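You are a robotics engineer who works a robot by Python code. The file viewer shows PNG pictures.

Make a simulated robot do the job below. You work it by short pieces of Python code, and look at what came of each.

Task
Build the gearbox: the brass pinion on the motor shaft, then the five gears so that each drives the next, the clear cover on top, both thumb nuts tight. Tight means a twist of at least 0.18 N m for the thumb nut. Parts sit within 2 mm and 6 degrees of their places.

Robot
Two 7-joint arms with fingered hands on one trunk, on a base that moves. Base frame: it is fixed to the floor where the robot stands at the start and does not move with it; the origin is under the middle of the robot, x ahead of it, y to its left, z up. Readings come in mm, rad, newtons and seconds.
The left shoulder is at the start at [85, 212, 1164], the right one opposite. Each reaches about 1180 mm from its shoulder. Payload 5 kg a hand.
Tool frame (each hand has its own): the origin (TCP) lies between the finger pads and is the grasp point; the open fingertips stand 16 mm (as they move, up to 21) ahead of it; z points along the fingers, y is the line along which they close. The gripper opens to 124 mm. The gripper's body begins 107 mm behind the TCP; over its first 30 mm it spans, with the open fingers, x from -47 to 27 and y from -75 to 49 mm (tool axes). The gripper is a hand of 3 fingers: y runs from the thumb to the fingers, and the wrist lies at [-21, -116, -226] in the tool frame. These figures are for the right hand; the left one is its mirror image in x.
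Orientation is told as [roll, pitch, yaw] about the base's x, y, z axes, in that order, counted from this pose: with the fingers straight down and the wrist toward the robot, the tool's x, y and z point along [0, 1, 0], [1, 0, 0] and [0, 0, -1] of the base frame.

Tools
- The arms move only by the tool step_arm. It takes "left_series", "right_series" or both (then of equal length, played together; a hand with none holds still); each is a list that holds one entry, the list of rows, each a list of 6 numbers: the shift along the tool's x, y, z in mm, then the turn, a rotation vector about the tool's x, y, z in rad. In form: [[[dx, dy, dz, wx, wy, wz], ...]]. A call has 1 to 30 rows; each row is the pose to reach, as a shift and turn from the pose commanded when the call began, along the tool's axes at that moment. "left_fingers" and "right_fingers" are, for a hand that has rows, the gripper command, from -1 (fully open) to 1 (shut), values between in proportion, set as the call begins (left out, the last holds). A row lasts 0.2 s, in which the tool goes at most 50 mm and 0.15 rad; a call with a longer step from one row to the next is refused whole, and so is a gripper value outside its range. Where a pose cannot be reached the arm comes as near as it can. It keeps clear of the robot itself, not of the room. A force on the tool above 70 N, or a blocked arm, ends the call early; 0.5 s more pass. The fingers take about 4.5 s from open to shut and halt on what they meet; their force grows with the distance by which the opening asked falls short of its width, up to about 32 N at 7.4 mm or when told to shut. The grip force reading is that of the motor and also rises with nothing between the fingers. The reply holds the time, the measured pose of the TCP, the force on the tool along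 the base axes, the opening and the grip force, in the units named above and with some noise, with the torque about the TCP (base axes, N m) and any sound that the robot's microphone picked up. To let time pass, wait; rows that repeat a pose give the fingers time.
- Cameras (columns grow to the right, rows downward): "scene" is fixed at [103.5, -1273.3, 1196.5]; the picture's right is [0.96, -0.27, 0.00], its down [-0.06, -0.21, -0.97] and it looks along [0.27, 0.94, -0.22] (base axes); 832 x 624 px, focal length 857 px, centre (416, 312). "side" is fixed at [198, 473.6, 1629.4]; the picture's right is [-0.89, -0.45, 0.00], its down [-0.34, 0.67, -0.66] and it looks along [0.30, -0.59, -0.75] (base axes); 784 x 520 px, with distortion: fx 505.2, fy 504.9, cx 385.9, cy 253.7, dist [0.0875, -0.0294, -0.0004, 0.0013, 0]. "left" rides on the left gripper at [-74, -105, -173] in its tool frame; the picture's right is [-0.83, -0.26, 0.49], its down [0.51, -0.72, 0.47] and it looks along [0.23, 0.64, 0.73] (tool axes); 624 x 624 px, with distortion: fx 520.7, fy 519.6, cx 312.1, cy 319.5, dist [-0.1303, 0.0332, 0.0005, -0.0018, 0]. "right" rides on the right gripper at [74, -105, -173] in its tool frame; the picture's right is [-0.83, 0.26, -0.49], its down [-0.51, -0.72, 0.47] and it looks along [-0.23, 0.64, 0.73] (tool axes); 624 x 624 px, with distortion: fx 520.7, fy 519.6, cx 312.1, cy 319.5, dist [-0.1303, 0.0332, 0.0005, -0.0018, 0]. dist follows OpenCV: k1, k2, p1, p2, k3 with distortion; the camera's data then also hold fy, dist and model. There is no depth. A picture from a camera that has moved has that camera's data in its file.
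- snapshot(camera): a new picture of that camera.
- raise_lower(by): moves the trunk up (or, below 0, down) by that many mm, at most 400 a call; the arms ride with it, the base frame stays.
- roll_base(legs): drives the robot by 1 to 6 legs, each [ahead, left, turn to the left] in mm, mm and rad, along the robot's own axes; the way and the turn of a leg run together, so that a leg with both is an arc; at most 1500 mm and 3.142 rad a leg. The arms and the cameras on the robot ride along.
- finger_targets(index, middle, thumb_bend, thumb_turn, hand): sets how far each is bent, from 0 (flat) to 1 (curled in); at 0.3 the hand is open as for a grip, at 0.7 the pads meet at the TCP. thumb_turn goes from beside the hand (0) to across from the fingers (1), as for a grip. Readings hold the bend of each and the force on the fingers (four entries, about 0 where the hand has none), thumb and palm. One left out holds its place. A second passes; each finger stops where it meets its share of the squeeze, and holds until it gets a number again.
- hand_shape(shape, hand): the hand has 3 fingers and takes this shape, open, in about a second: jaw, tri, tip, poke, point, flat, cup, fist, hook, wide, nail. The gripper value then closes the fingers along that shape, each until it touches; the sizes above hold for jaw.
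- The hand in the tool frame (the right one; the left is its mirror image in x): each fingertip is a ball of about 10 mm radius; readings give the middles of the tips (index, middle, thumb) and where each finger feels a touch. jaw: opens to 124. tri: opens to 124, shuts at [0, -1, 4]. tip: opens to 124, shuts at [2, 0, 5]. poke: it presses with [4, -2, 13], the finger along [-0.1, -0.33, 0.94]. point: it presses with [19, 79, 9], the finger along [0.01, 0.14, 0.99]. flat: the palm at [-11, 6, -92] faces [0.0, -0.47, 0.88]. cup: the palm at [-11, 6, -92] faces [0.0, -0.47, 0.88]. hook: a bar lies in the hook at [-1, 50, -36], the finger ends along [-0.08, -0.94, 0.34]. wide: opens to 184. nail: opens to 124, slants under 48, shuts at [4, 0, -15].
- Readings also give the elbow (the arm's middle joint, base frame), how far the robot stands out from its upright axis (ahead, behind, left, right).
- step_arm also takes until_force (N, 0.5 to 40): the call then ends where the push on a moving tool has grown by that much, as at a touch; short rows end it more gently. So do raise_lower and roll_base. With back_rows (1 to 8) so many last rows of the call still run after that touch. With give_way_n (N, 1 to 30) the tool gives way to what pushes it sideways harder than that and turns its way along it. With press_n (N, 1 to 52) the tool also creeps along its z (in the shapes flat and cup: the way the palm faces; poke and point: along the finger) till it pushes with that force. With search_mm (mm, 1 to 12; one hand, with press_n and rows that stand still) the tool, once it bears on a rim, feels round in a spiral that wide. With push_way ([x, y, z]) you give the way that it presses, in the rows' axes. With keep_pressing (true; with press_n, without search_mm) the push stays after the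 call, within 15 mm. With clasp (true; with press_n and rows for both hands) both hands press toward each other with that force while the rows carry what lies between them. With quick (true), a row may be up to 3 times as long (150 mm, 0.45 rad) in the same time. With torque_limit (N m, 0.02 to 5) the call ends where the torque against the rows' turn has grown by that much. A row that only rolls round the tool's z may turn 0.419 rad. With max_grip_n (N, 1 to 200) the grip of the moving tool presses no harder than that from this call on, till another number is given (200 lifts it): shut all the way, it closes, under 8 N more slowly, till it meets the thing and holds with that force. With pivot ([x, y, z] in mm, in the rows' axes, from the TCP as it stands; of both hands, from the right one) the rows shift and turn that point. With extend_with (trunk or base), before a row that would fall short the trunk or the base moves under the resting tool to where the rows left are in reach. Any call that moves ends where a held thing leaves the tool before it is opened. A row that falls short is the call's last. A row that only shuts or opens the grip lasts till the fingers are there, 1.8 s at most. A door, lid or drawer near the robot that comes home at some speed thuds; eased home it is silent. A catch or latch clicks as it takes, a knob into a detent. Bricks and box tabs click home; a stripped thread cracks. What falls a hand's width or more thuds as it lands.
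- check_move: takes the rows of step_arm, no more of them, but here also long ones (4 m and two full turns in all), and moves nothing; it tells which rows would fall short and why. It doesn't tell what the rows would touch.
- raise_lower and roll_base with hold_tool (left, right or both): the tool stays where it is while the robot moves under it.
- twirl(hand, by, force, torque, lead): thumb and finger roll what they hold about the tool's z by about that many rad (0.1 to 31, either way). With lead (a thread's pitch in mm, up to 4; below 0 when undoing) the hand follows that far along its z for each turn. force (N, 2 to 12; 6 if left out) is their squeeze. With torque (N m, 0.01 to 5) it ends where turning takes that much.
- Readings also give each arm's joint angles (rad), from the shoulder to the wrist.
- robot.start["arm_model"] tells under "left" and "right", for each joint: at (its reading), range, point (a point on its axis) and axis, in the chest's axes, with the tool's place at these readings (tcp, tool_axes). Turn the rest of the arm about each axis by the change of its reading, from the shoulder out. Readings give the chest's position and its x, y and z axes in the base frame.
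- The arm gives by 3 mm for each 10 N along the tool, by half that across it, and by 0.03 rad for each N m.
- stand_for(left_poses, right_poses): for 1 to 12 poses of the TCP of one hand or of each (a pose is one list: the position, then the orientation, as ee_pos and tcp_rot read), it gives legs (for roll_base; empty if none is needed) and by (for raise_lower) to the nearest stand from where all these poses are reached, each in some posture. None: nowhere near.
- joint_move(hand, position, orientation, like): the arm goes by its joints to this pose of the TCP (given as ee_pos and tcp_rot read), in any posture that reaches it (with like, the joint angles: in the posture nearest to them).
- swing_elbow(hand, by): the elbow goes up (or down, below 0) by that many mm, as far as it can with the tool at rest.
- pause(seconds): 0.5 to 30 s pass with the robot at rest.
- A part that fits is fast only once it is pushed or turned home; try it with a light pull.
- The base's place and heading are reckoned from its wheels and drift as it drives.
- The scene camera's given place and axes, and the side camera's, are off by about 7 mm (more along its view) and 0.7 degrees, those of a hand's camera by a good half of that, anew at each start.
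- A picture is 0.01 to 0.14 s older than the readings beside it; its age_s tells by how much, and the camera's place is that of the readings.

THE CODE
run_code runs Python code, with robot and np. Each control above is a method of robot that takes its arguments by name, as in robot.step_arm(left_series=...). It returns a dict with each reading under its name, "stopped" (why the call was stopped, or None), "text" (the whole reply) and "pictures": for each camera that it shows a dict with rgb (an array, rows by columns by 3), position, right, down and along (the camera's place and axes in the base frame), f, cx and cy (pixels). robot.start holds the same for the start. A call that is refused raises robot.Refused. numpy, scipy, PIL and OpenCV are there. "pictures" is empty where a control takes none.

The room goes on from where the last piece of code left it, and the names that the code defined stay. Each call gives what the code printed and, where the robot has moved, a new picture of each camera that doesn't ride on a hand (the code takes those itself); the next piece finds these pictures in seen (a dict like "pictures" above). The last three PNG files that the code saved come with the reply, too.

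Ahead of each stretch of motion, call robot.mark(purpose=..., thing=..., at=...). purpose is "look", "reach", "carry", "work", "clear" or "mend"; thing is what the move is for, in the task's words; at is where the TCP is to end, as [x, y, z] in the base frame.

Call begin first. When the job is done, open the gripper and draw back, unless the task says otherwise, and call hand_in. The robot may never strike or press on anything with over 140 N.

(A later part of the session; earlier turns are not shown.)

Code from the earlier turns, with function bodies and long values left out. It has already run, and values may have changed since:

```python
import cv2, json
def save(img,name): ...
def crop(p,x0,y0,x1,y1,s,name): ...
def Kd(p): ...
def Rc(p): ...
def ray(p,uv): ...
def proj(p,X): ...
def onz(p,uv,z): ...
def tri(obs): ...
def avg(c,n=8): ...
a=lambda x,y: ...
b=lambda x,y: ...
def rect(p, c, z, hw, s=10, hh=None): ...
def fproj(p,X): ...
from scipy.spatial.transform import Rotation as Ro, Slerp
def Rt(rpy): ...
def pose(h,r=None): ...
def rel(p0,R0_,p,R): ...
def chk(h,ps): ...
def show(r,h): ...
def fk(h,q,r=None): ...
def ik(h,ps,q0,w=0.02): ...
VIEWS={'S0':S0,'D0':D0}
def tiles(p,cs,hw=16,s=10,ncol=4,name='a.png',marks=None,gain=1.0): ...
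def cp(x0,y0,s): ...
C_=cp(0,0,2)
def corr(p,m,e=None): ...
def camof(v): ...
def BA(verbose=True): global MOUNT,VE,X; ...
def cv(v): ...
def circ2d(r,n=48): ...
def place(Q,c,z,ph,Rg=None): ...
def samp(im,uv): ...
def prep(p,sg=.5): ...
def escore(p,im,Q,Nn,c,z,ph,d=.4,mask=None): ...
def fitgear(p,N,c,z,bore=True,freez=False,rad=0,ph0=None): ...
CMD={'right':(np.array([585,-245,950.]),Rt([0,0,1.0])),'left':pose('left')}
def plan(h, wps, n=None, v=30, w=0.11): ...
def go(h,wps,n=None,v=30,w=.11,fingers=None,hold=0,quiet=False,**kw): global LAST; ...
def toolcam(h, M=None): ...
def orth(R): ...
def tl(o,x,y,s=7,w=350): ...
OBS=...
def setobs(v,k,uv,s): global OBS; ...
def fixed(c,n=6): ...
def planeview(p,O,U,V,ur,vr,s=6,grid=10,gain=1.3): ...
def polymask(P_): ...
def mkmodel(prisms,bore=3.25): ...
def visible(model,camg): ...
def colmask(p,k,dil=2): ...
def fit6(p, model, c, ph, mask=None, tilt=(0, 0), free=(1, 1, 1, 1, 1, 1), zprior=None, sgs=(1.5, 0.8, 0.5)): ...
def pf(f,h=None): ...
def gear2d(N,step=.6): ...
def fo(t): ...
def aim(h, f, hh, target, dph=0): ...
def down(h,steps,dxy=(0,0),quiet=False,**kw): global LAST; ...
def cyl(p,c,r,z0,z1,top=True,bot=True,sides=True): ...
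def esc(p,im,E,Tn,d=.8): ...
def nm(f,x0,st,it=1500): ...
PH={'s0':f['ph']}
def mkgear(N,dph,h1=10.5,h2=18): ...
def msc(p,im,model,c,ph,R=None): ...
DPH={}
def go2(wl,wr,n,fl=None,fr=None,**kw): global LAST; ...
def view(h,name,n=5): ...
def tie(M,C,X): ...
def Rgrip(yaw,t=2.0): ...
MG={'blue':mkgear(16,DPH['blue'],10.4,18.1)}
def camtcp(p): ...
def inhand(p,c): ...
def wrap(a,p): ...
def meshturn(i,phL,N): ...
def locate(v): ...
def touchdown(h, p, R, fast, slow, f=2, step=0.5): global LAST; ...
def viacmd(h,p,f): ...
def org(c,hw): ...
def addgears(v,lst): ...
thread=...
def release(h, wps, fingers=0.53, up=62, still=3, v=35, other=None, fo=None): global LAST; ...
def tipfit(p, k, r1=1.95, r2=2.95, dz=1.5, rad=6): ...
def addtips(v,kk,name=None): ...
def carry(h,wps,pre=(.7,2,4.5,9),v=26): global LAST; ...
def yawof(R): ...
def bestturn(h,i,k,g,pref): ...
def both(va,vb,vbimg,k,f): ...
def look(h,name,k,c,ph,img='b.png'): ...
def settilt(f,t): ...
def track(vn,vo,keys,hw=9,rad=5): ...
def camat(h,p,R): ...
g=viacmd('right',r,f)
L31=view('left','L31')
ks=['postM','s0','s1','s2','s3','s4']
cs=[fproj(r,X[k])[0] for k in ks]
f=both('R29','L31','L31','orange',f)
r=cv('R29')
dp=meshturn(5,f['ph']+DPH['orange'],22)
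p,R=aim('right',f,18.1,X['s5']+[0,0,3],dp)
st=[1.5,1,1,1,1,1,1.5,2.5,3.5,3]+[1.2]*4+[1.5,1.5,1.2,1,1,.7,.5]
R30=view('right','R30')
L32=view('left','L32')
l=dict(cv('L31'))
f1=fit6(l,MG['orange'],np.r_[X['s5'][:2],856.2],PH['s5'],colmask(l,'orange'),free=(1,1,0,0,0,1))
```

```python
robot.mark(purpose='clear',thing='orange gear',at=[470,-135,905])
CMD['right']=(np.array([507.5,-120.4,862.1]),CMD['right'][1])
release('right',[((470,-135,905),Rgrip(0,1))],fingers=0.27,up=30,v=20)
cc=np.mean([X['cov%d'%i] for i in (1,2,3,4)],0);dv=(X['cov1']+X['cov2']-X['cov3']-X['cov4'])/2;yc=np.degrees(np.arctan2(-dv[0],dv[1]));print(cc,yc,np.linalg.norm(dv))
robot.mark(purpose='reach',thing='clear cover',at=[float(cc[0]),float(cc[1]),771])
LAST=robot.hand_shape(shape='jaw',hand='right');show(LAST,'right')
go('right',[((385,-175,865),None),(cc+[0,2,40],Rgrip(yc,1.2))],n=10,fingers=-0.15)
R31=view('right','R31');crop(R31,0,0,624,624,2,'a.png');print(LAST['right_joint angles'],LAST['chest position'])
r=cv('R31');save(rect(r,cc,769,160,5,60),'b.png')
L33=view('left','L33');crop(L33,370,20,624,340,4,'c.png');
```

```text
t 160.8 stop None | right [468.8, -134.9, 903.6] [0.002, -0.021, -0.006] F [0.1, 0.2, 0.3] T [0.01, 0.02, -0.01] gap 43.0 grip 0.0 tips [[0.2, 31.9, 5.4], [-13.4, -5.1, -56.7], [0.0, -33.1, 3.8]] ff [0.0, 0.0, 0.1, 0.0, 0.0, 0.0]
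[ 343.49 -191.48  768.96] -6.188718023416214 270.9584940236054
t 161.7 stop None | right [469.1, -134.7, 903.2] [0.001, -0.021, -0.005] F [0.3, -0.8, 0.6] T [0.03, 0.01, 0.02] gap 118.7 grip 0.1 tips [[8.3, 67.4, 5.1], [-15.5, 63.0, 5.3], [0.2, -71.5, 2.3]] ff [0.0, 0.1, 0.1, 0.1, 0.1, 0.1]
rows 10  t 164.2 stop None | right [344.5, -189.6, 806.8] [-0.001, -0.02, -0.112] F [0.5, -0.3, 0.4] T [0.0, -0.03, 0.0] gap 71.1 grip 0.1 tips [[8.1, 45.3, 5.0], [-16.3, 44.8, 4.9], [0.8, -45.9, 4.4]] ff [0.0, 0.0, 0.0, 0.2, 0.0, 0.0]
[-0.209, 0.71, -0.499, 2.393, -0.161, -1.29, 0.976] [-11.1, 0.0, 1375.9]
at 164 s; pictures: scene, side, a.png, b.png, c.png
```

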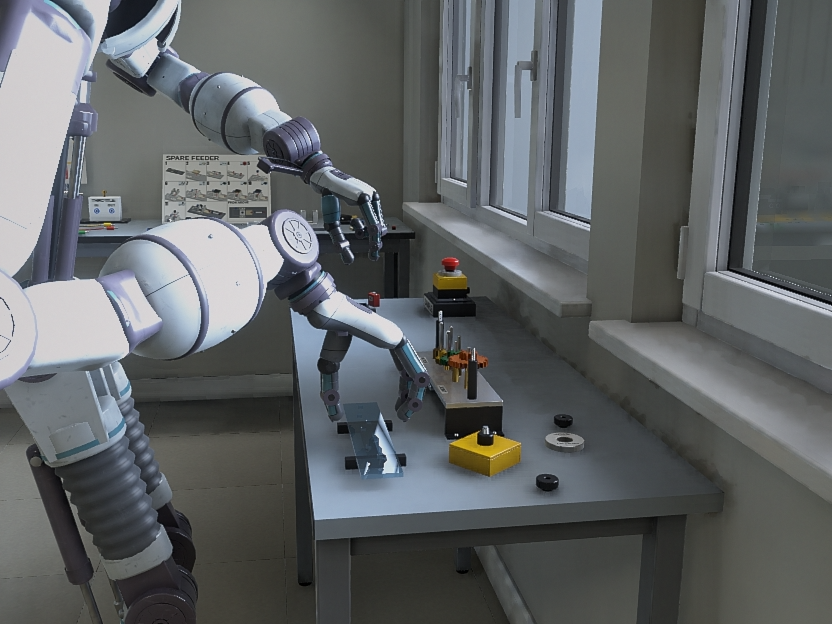

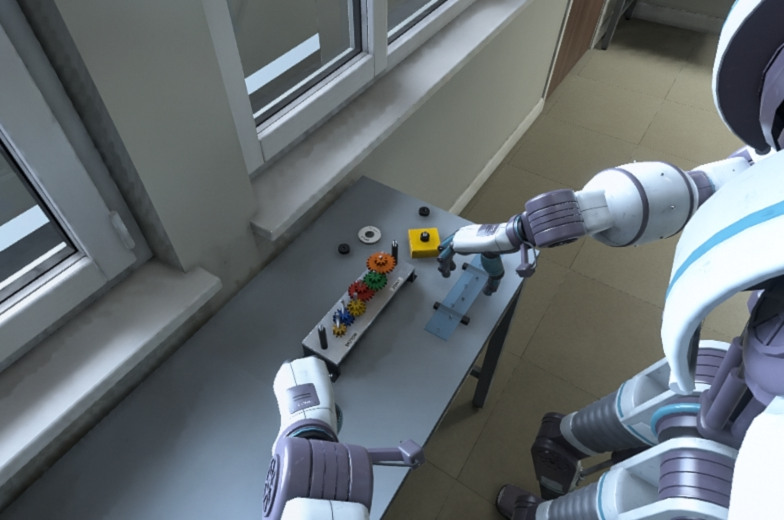

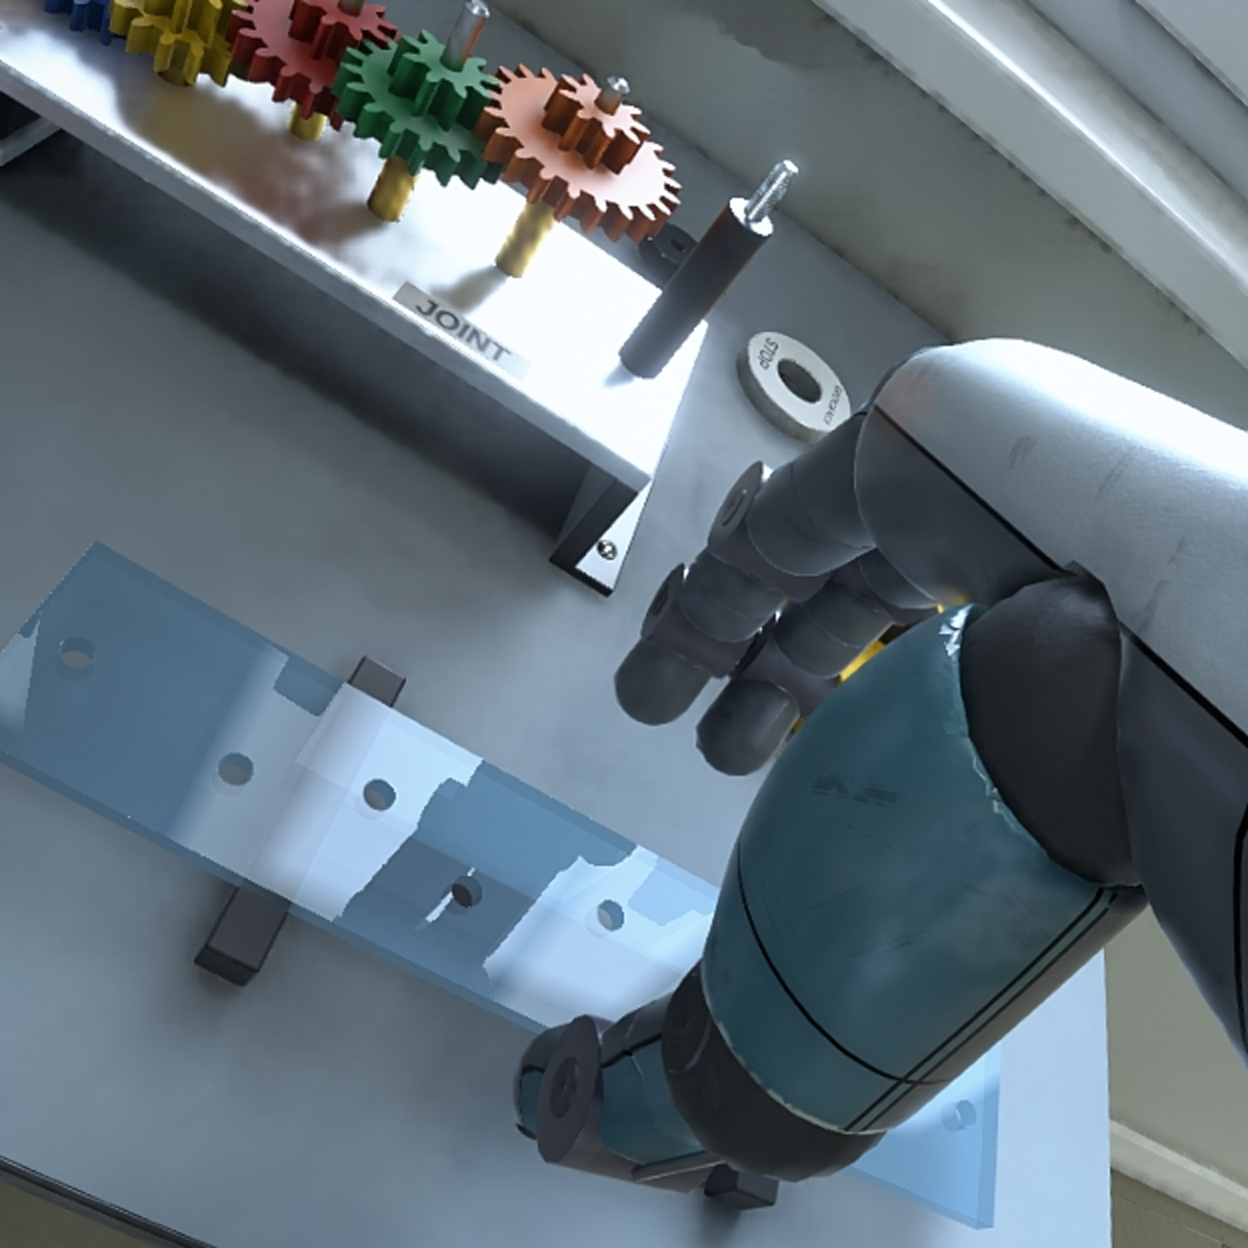

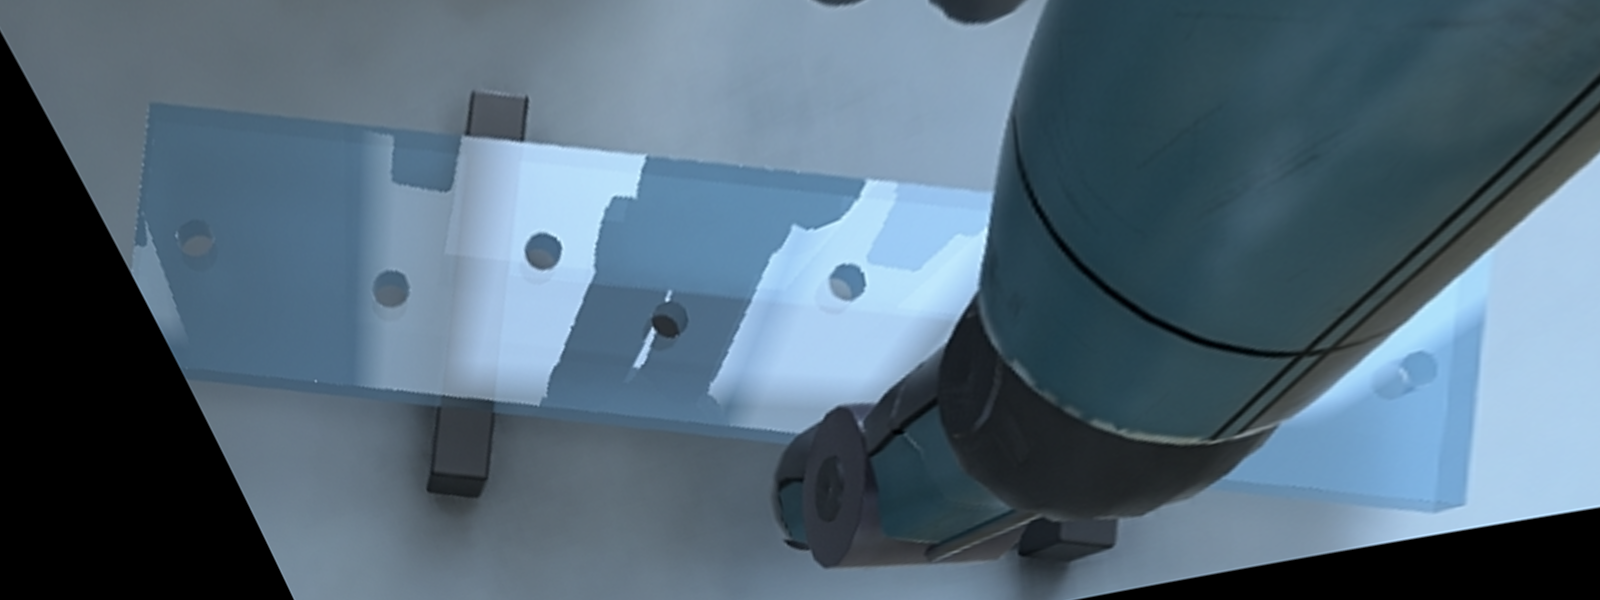

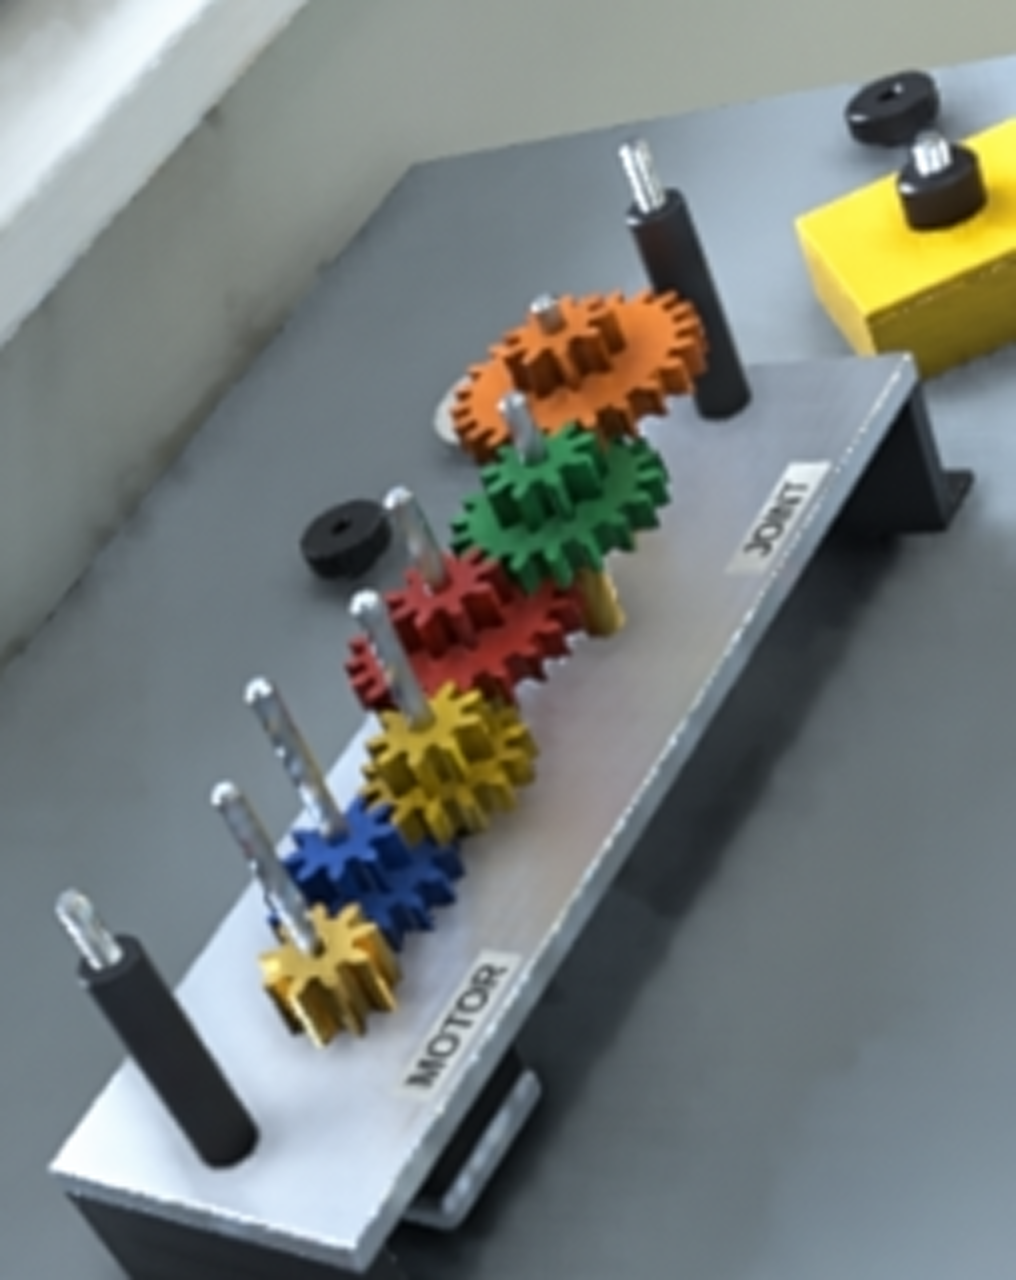

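```python
X['g5']=np.r_[X['s5'][:2],856.2]
for k,uv in dict(s4=C_(478,6),s5=C_(621,83),postJ=C_(790,167),cNR=C_(651,477),nutB=C_(678,243)).items(): setobs('R31',k,uv,.7)
locate('R31');addgears('R31',['g4','g5']);r=locate('R31')
track('L33','L30',['postM','s0','cNR','nutB','g2','g0']);locate('L33');addgears('L33',['g5']);print('orange top',tri([(cv(o[0]),o[2]) for o in OBS if o[1]=='g5']))
HK=['postM','s0','s1','s2','s3','s4','s5','postJ'];GC=(X['postM']+X['postJ'])/2;dv=X['postM']-X['postJ'];GY=np.arctan2(-dv[0],dv[1])
HP=np.array([(Ro.from_rotvec([0,0,-GY]).as_matrix()@(X[k]-GC))[:2] for k in HK]);print(GC,np.degrees(GY),HP.T)
def covmodel(rh=3.7,W=25.6,L=135,t=4,bottom=True):
    E=[];Tn=[];q,n,_=circ2d(rh,28)
    for z in ([0,-t] if bottom else [0]):
        for h in HP:
            s_=slice(None,None,1 if z==0 else 3);E.append(np.c_[q+h,np.full(28,z)][s_]);Tn.append(np.c_[-n[:,1],n[:,0],np.zeros(28)][s_])
        for s_ in (1,-1):
            y=np.arange(-L,L,3.);E.append(np.c_[np.full(len(y),s_*W),y,np.full(len(y),z)]);Tn.append(np.tile([0,1.,0],(len(y),1)))
            x=np.arange(-W,W,2.);E.append(np.c_[x,np.full(len(x),s_*L),np.full(len(x),z)]);Tn.append(np.tile([1.,0,0],(len(x),1)))
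    return np.vstack(E),np.vstack(Tn)
def polym(poly):
    m=np.ones((624,624),np.uint8);cv2.fillPoly(m,[np.array(poly,np.int32)],0);return m
def covpose(x): return np.array(x[:3]),Ro.from_rotvec([x[4]/100,x[5]/25,0]).as_matrix()@Ro.from_rotvec([0,0,x[3]/100]).as_matrix()
def fitcov(vs,x0,free,shape=None,fitshape=False,sgs=(2.5,1.3,.6)):
    x=np.r_[x0,shape if shape is not None else CS];fr=np.r_[np.array(free,bool),[fitshape]*4]
    for sg in sgs:
        c,R=covpose(x);E,Tn=covmodel(*x[6:]);n0=len(E);dat=[]
        for p,m in vs:
            uv=fproj(p,E@R.T+c);H,W=p['rgb'].shape[:2];ok=(uv[:,0]>3)&(uv[:,0]<W-4)&(uv[:,1]>3)&(uv[:,1]<H-4)
            if m is not None: ij=np.clip(uv.astype(int),0,623);ok&=m[ij[:,1],ij[:,0]]>0
            dat.append((p,prep(p,sg),ok))
        E0,s0=E.copy(),x[6:].copy()
        def fo(y):
            z=x.copy();z[fr]=y;c,R=covpose(z);E=E0
            if fitshape:
                E=E0.copy();e1=np.isclose(abs(E0[:,0]),s0[1])&(Tn[:,1]==1);e2=np.isclose(abs(E0[:,1]),s0[2])&(Tn[:,0]==1);h=~e1&~e2
                E[e1,0]*=z[7]/s0[1];E[e2,1]*=z[8]/s0[2];E[:,2]*=z[9]/s0[3];E[h,0]+=Tn[h,1]*(z[6]-s0[0]);E[h,1]-=Tn[h,0]*(z[6]-s0[0])
            return -sum(np.minimum(esc(p,im,E[ok]@R.T+c,Tn[ok]@R.T,max(.8,sg)),1.3).mean() for p,im,ok in dat)
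        for rep in range(2): s=nm(fo,x[fr],.4*sg);x[fr]=s.x
    c,R=covpose(x);E,Tn=covmodel(*x[6:]);print('cover',x[:3],'yaw',round(np.degrees(x[3]/100),2),'tilt',np.degrees([x[4]/100,x[5]/25]),x[6:],round(-s.fun,3))
    return x[:6],x[6:],E@R.T+c
mR=polym([(250,500),(345,470),(375,380),(480,290),(624,290),(624,450),(440,575),(390,598),(255,590)])
hs=np.array([onz(r,C_(*uv),769) for uv in [(77,653),(235,768),(379,794),(466,891),(611,914),(961,1113)]]);print(hs,np.linalg.norm(hs[0]-hs[-1]),np.linalg.norm(dv))
c0=(hs[0]+hs[-1])/2;d_=hs[0]-hs[-1]
xc,CS,E=fitcov([(r,mR)],np.r_[c0,100*np.arctan2(-d_[0],d_[1]),0,0],(1,1,1,1,0,0),[3.7,25.6,135,4],True,sgs=(1.3,.6))
tiles(r,[(260,440)],260,3,1,'a.png',marks=fproj(r,E))
sh=[]
for k,vs in [('postM',['R5','R17','L1','L4']),('postJ',['R2','R31','L27'])]:
    ims=[(cv(v),prep(VIEWS[v],.8)) for v in vs];x=nm(lambda x:-sum(esc(p,im,*cyl(p,x[:2],x[2],x[3]-25,x[3],bot=False)).mean() for p,im in ims),np.r_[X[k][:2],7,858],.6).x;print(k,x)
```

```text
locate R31 [ 0.45  0.58  0.75 -0.03  0.02  0.03] res [ 0.84 -0.29 -0.95 -0.9  -0.74 -0.2   0.84  0.19 -0.01  0.81]
g4 [503.47 -79.51 847.26] 11.337598460859985 2.51
g5 [ 510.27 -117.8   856.2 ] 37.59245725608578 3.14
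locate R31 [ 0.88  0.46  0.58 -0.05  0.05  0.  ] res [ 0.43 -0.69 -1.16 -1.17 -0.72 -0.32  0.64  0.44 -0.13  0.67  1.1   0.58 -0.77 -0.39]
postM [-0.45  0.25] -0.957
s0 [-0.56 -0.09] -0.965
cNR [-0.26 -0.25] -0.993
nutB [-0.19 -0.4 ] -0.987
g2 [-0.54  0.05] -0.983
g0 [-0.09 -0.07] -0.944
locate L33 [ 0.05 -0.34  0.92  0.01 -0.14 -0.04] res [-0.31 -0.77  0.44  0.12  0.65  0.09 -0.76  0.41  0.75 -0.48 -1.05  0.39]
g5 [ 510.31 -117.61  856.2 ] 37.798678272526516 1.27
orange top (array([ 510.5 , -117.92,  856.04]), [0.0, 0.0])
[514.2  -41.41 873.86] -6.103027358977742 [[   0.     -6.06    4.51   -6.12    4.95   -6.54    4.12   -0.  ]
 [ 122.78   82.8    53.54   26.83   -7.58  -39.3   -76.38 -122.78]]
[[ 356.82  -70.11  769.  ]
 [ 346.9  -109.14  769.  ]
 [ 354.45 -139.79  769.  ]
 [ 340.61 -165.06  769.  ]
 [ 348.46 -200.94  769.  ]
 [ 330.34 -313.7   769.  ]] 245.0260387825922 245.55416112540152
cover [ 343.37 -192.33  770.09] yaw -6.1 tilt [0. 0.] [  3.65  25.96 134.76   5.86] 0.922
postM [527.4   80.64   6.78 856.82]
postJ [ 501.06 -163.55    6.8   857.2 ]
at 164 s; pictures: a.png
```

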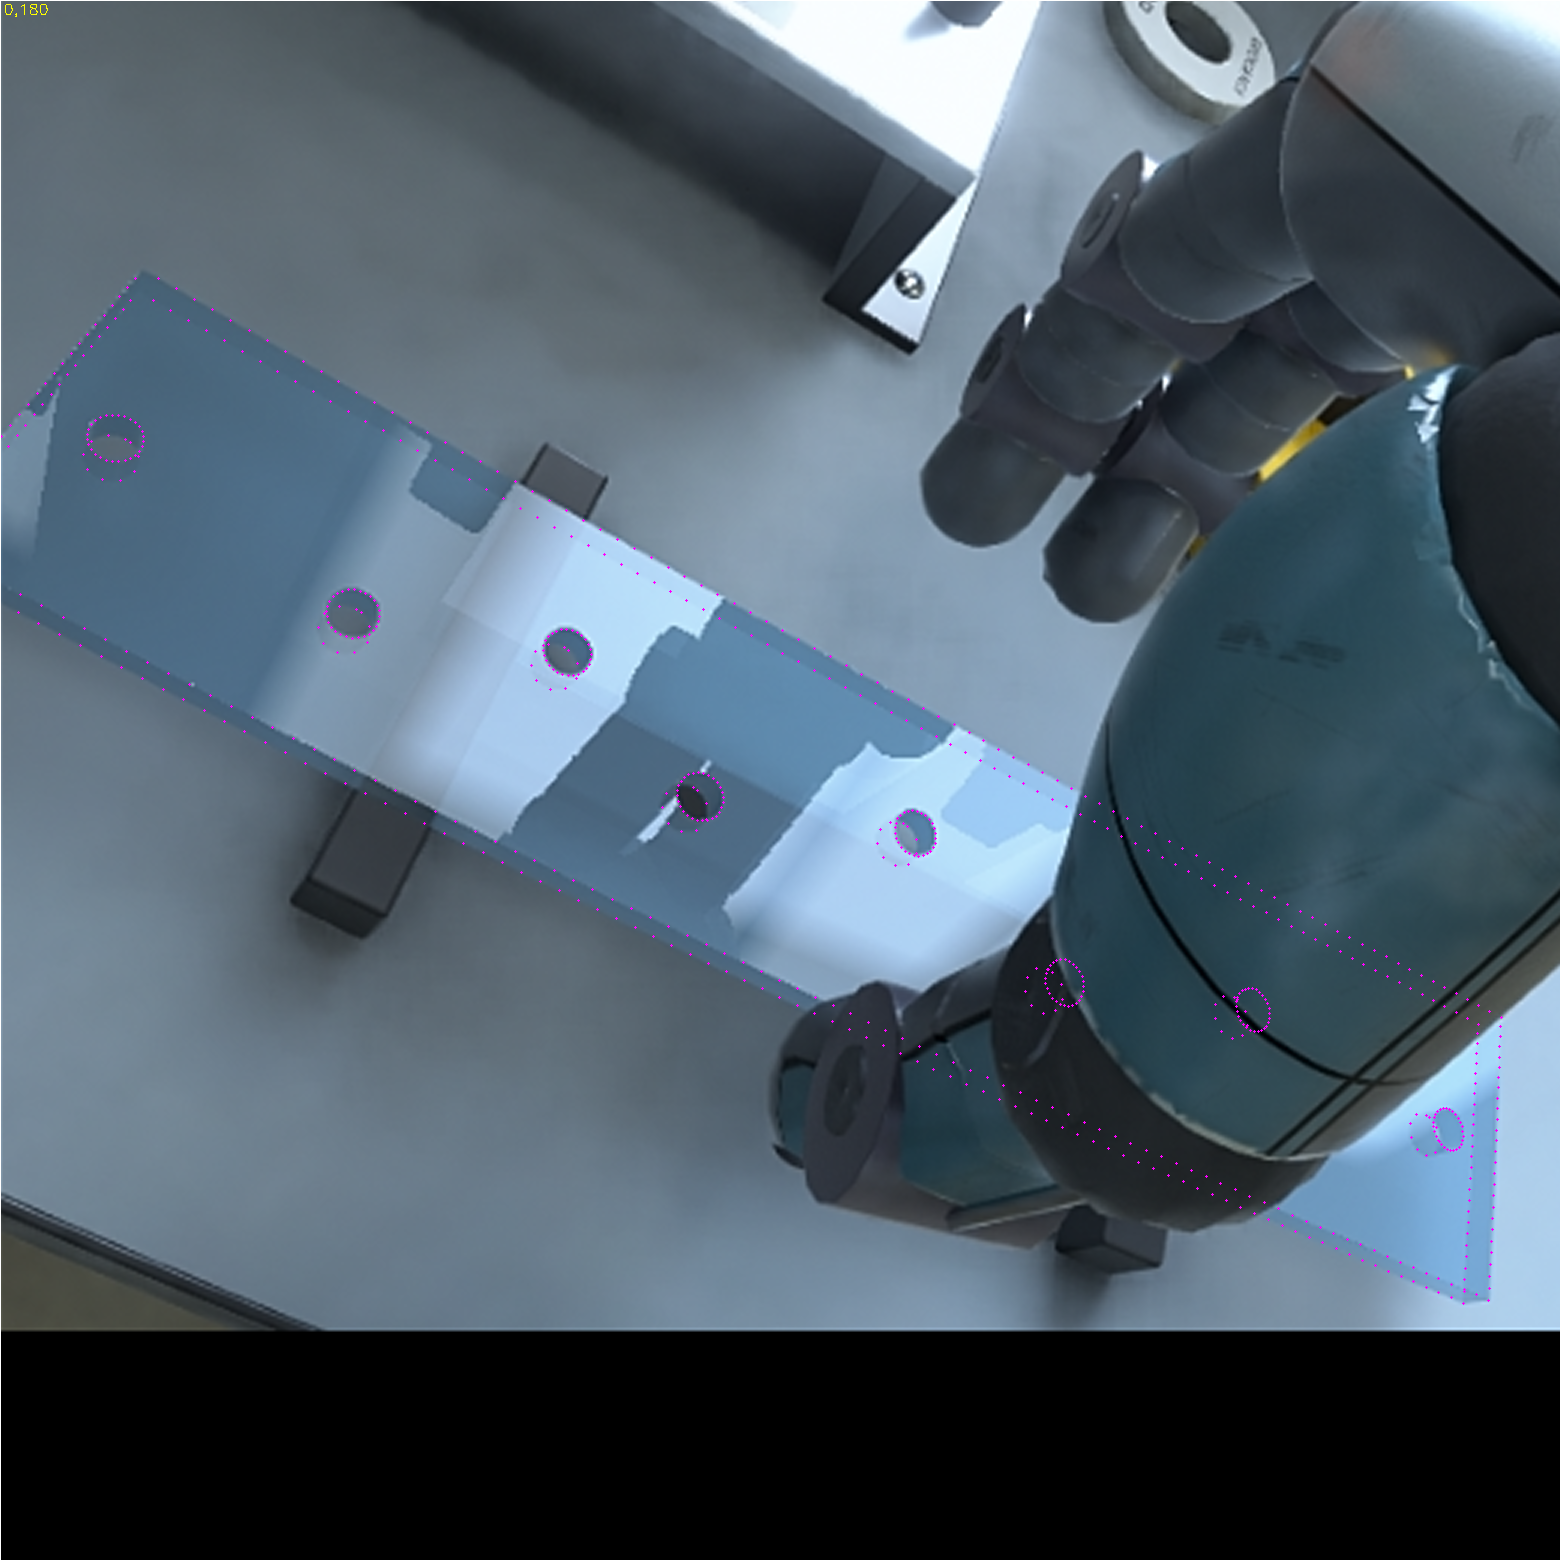

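```python
t,Rr=camtcp(r);print(t,CMD['right'][0],Ro.from_matrix(Rr@CMD['right'][1].T).as_rotvec()*1000)
CMD['right']=(t,Slerp([0,1],Ro.from_matrix([Rr,pose('right')[1]]))(.5).as_matrix())
Rg=Rgrip(-6.1,1.0);pg=xc[:3]-[0,0,3.2]-Rg@[-2,-.3,4.3];print(pg)
go('right',[(pg,Rg)],n=5)
down('right',[0]*5,fingers=1,max_grip_n=16);print(LAST.get('right_touch'))
R32=view('right','R32');r=cv('R32');crop(R32,0,0,624,624,2,'a.png');
```

```text
[ 343.13 -188.8   807.77] [ 343.49 -189.48  808.96] [-2.96  0.08 -3.64]
[ 343.81 -190.36  771.19]
rows 5  t 165.7 stop None | right [345.8, -190.2, 771.2] [-0.003, -0.022, -0.11] F [0.2, -0.1, 0.6] T [0.0, -0.02, 0.0] gap 71.1 grip 0.0 tips [[8.1, 45.3, 5.0], [-16.3, 44.8, 4.9], [0.8, -45.9, 4.4]] ff [0.1, 0.1, 0.1, 0.0, 0.0, 0.0]
t 168.0 stop None | right [345.6, -190.4, 771.1] [-0.003, -0.022, -0.11] F [-0.5, -0.3, -0.8] T [0.04, 0.0, 0.0] gap 45.9 grip 16.6 tips [[7.8, 30.8, 5.6], [-16.2, 32.0, 5.5], [0.7, -35.4, 3.4]] ff [8.8, 5.7, 0.1, 0.0, 14.5, 0.0]
 mean [-0.09, -0.07, 0.05] []
[[8.8, 24.3, 4.9], [-17.1, 24.2, 5.2], [0.3, -27.9, 4.1]]
at 168 s; pictures: scene, side, a.png
```

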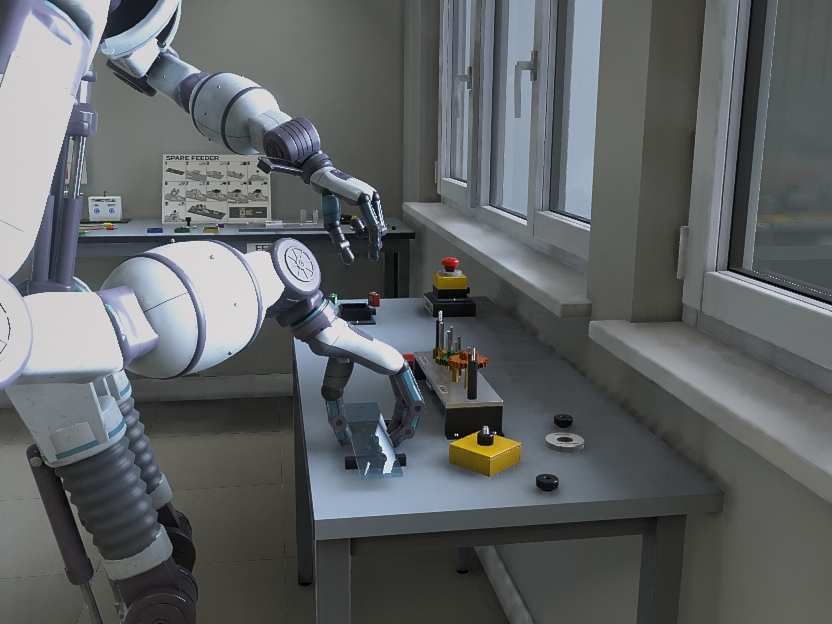

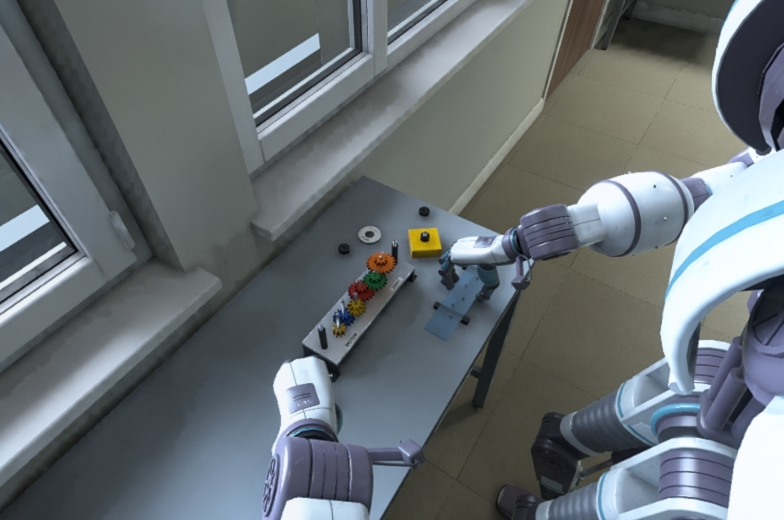

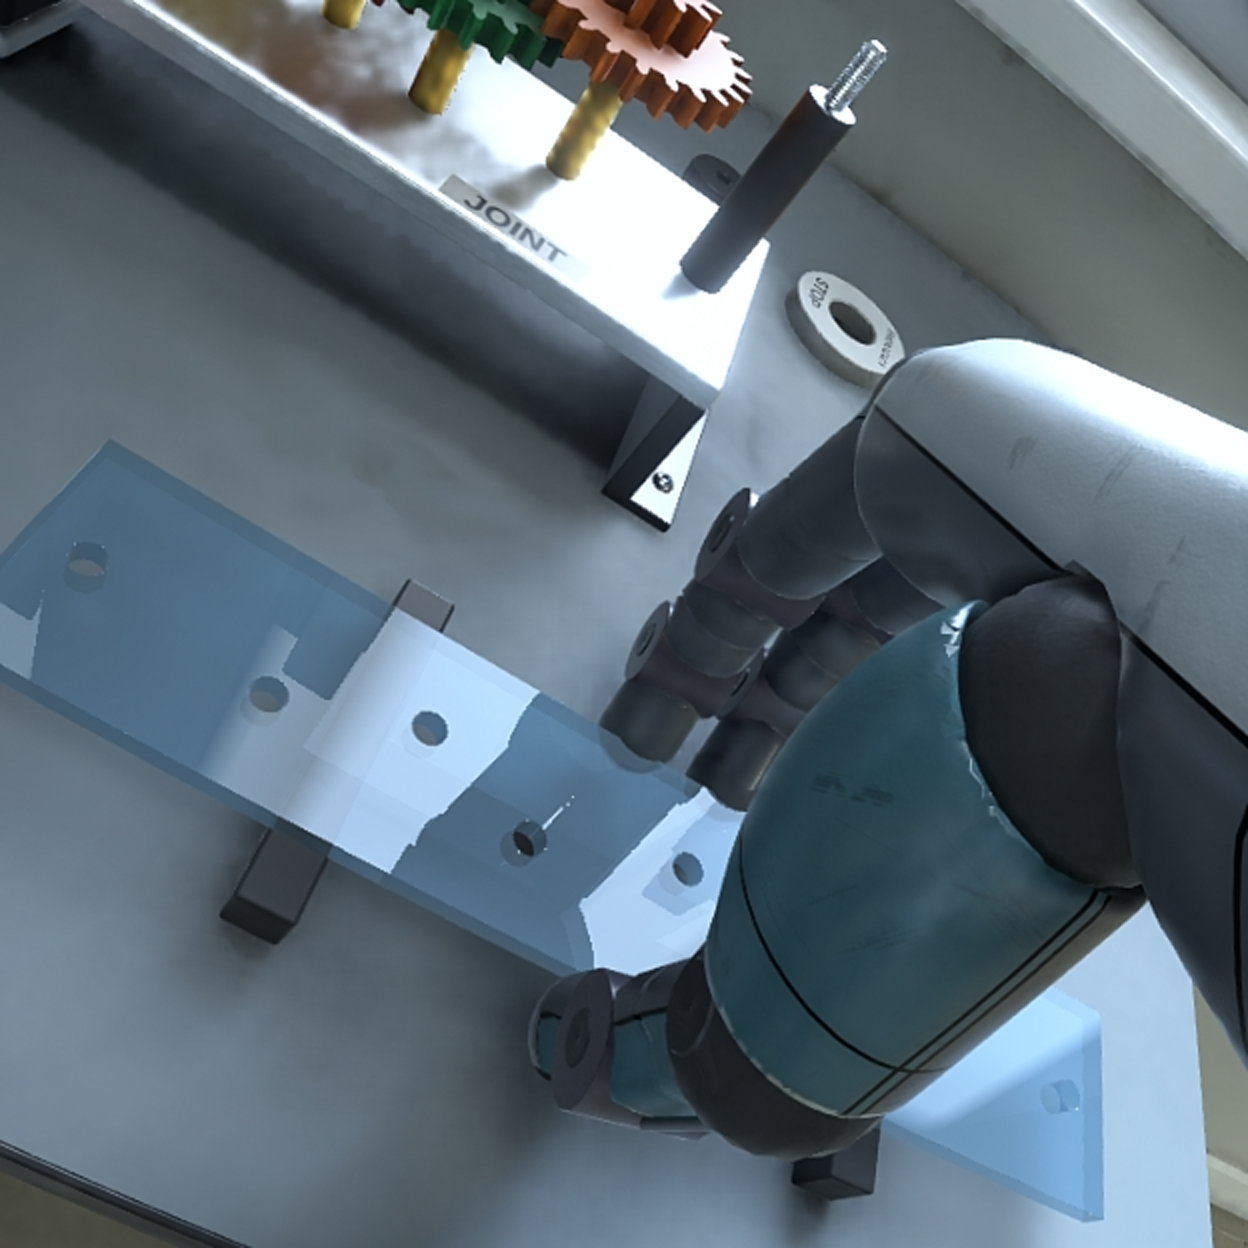

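```python
mR=polym([(258,490),(345,470),(368,400),(480,290),(624,290),(624,450),(440,568),(390,585),(262,570)])
xc,_,E=fitcov([(r,mR)],xc,(1,1,1,1,1,1))
def covaim(p,x,z,viaCMD=False):
    c,R=covpose(x);p0,R0_=CMD['right']
    if viaCMD: t,Rr=camtcp(p);E=R0_@Rr.T;c=p0+E@(c-t);R=E@R
    E=Ro.from_rotvec([0,0,GY]).as_matrix()@R.T
    return np.r_[GC[:2],z]+E@(p0-c),E@R0_
CMD['right']=(np.array([345.0,-190.3,771.1]),CMD['right'][1])
p,R=covaim(r,xc,887,True);print(p,inhand(r,xc[:3]))
robot.mark(purpose='carry',thing='clear cover',at=[float(p[0]),float(p[1]),864])
carry('right',[((368,-160,850),None),((435,-95,900),None),((497,-50,899),None),(p,R)],v=22)
R33=view('right','R33');r=cv('R33');L34=view('left','L34');crop(R33,0,0,624,624,2,'a.png');crop(L34,340,0,624,320,4,'c.png');
```

```text
cover [ 342.93 -193.09  769.18] yaw -6.29 tilt [-0.02 -0.13] [  3.65  25.96 134.76   5.86] 0.945
[515.33 -39.45 889.08] [-2.06 -0.95  2.06]
t 173.2 stop None | right [514.5, -40.2, 889.1] [-0.004, -0.022, -0.11] F [-0.4, 0.4, -0.4] T [0.03, 0.02, 0.02] gap 45.9 grip 15.8 tips [[7.8, 30.8, 5.6], [-16.2, 32.0, 5.5], [0.7, -35.4, 3.4]] ff [8.8, 5.7, 0.0, 0.0, 14.4, 0.0]
at 173 s; pictures: scene, side, a.png, c.png
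```

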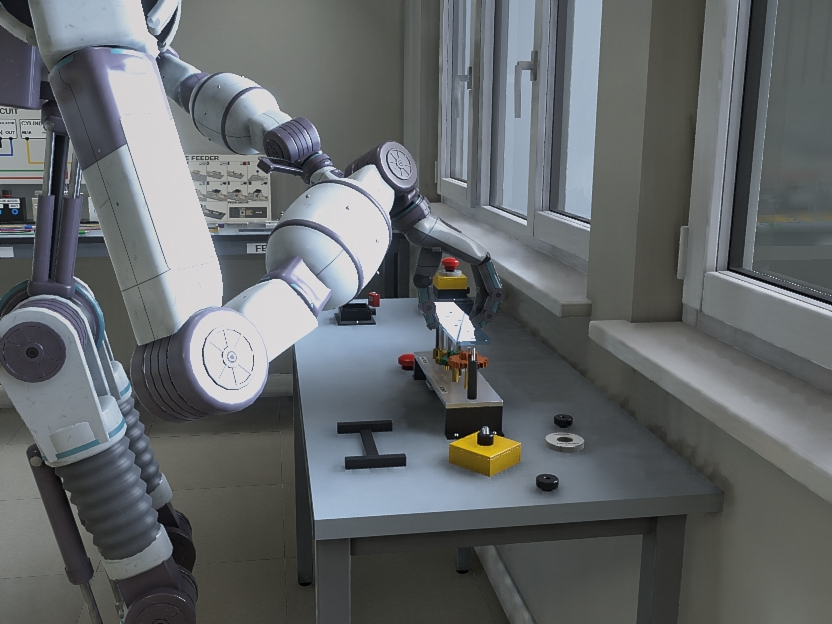

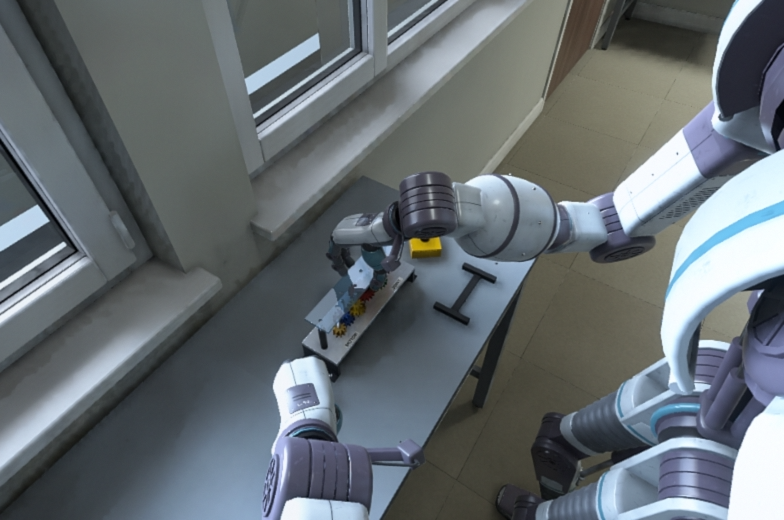

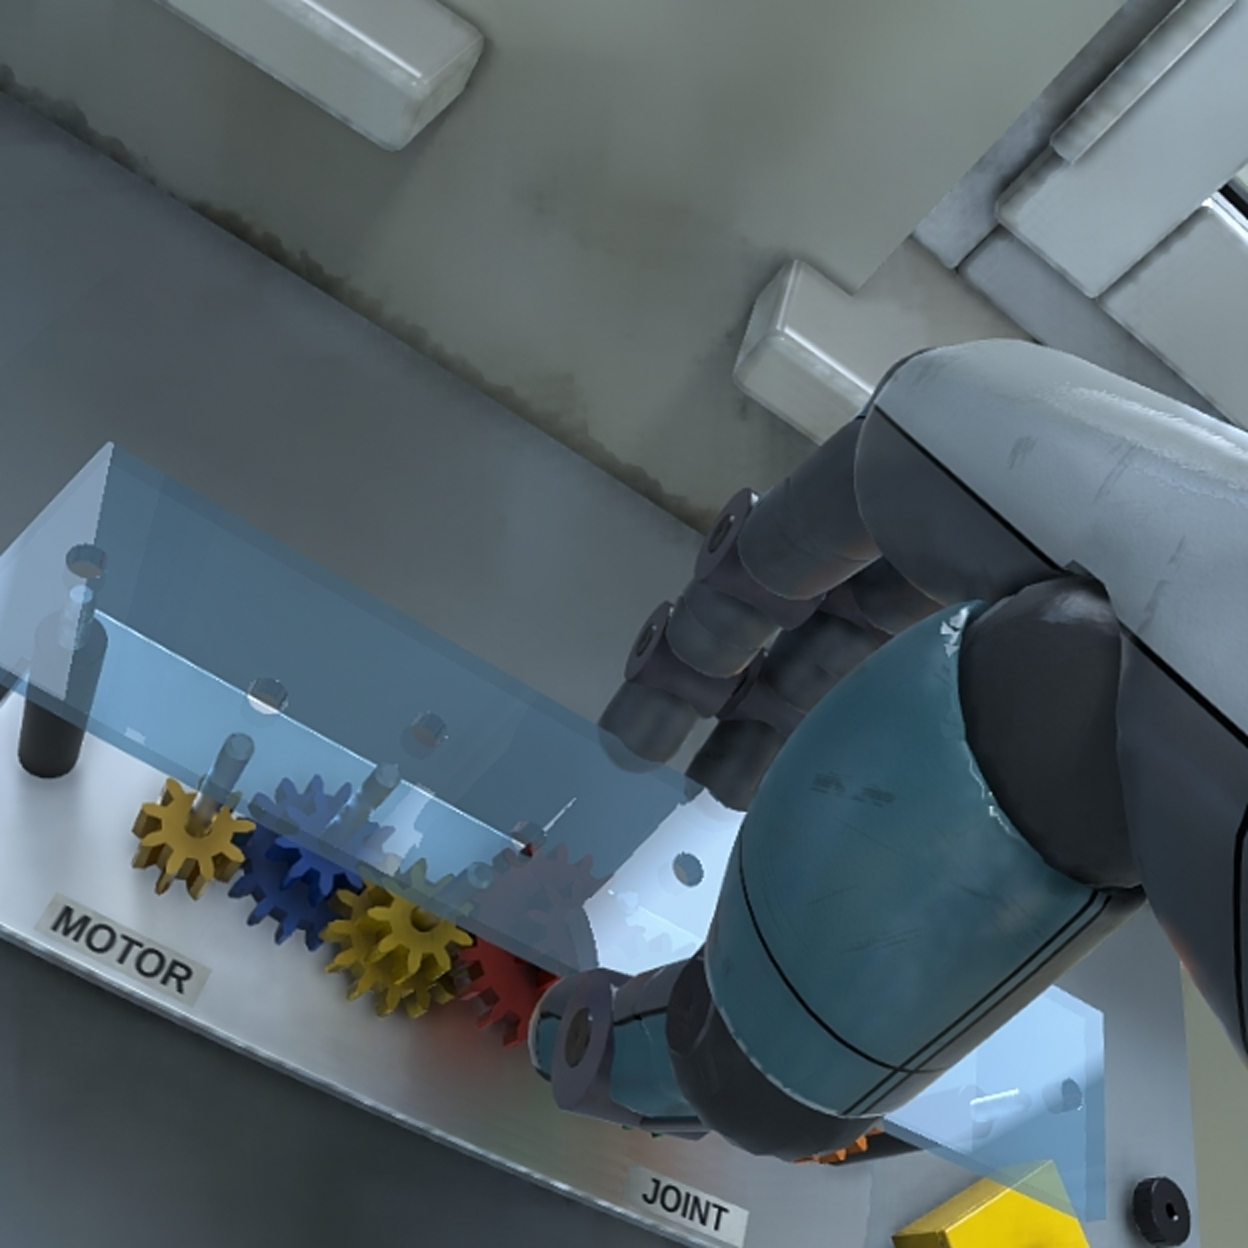

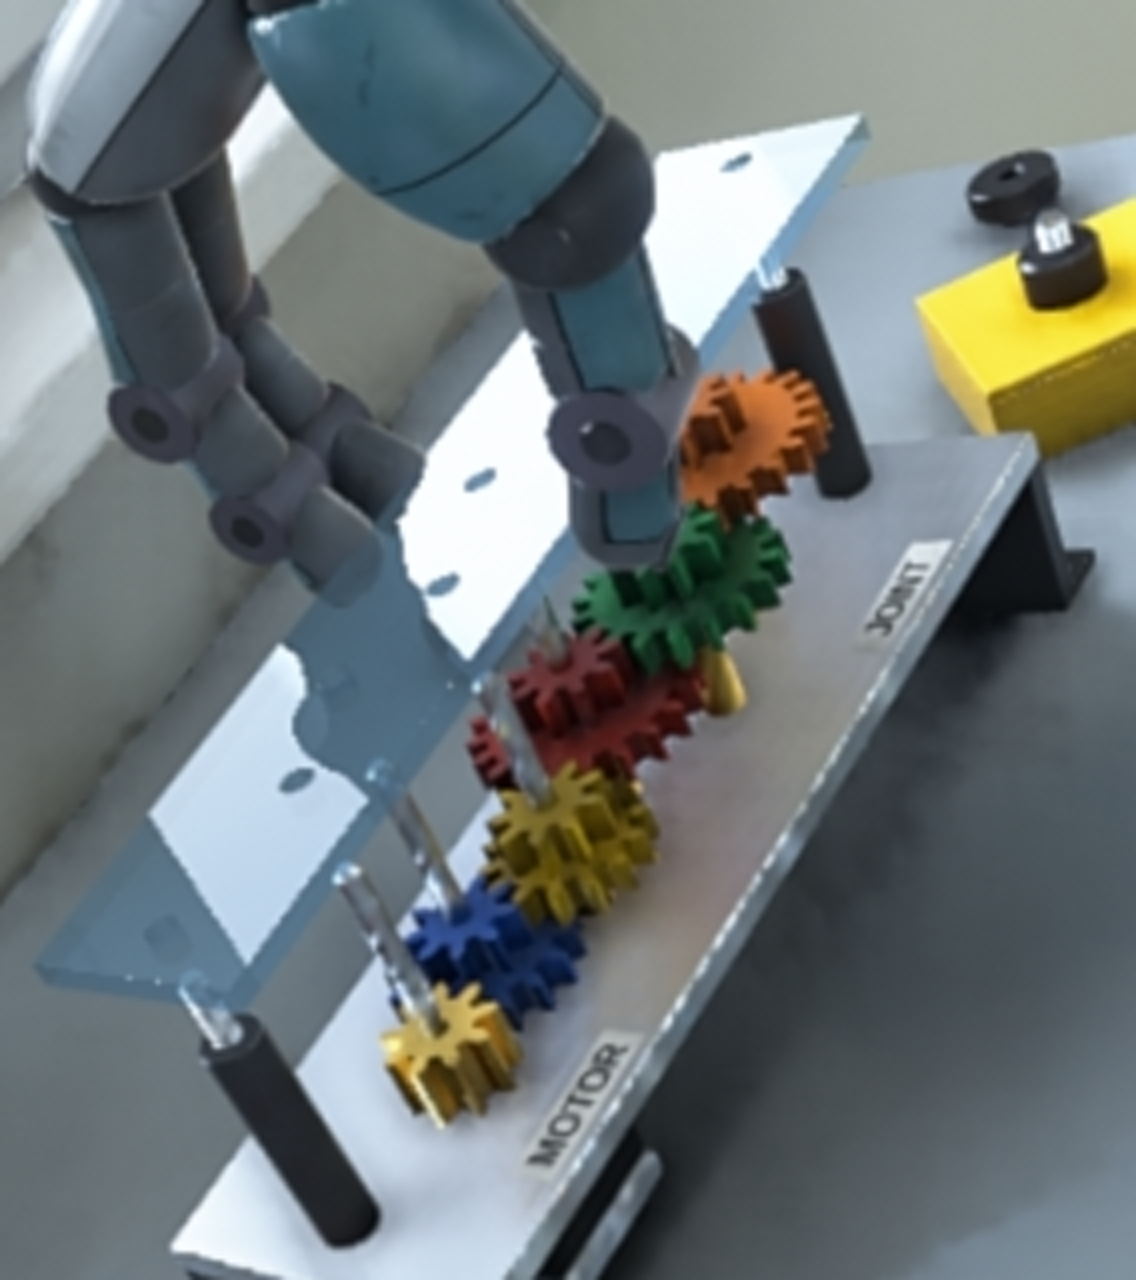

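```python
for k,uv,sg in [('postM',C_(81,595),.7),('s0',C_(239,744),.6),('nutA',C_(1172,1212),.8)]: setobs('R33',k,uv,sg)
addgears('R33',['g0','g2']);r=locate('R33')
track('L34','L33',['s0','cNR','cNL','nutA','g2','g0']);l=locate('L34')
mL=polym([(340,0),(470,0),(505,40),(515,90),(512,140),(482,143),(470,80),(447,125),(425,153),(340,100)])
xc,_,E=fitcov([(r,mR)],np.r_[GC[:2],887,GY*100,0,0],(1,1,1,1,1,1))
xc,_,E=fitcov([(r,mR),(l,mL)],xc,(1,1,1,1,1,1),sgs=(1.3,.6));print(GC,np.degrees(GY))
c,R=covpose(xc);print((np.c_[HP,np.full(8,-6)]@R.T+c-[X[k] for k in HK]))
tiles(r,[(285,430)],285,3,1,'a.png',marks=list(fproj(r,E))+[fproj(r,X[k])[0] for k in HK]);tiles(l,[(480,150)],150,4,1,'b.png',marks=fproj(l,E));
```

```text
g0 [517.61  41.42 817.62] 12.940846823702032 2.5
g2 [511.65 -14.22 829.26] 24.23376104604942 2.06
locate R33 [-0.24 -0.1  -0.73 -0.03  0.04  0.04] res [-0.2   0.    0.94 -0.34  0.11 -0.21  0.38  0.5  -0.85 -0.16]
s0 [1.42 0.55] -0.393
cNR [ 0.29 -0.05] -0.995
cNL [ 0.24 -0.17] -0.997
nutA [ 0.18 -0.11] -0.999
g2 [ 0.4  -0.03] -0.804
g0 [ 0.18 -0.09] -0.933
locate L34 [ 0.23 -0.44  0.64 -0.04 -0.06 -0.03] res [ 0.08 -0.   -0.07  0.15  0.15  0.32 -0.41 -0.5   0.16 -0.28]
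cover [512.96 -41.29 888.12] yaw -6.26 tilt [-0.45 -0.02] [  3.65  25.96 134.76   5.86] 0.858
cover [513.03 -41.3  888.  ] yaw -6.28 tilt [-0.5  -0.11] [  3.65  25.96 134.76   5.86] 1.698
[514.2  -41.41 873.86] -6.103027358977742
[[-0.79  0.01  7.09]
 [-0.91  0.05 17.28]
 [-1.    0.02 17.63]
 [-1.08  0.07 17.76]
 [-1.19  0.05 17.98]
 [-1.28  0.09 18.26]
 [-1.4   0.07 18.62]
 [-1.54  0.1   9.19]]
at 173 s; pictures: a.png, b.png
```

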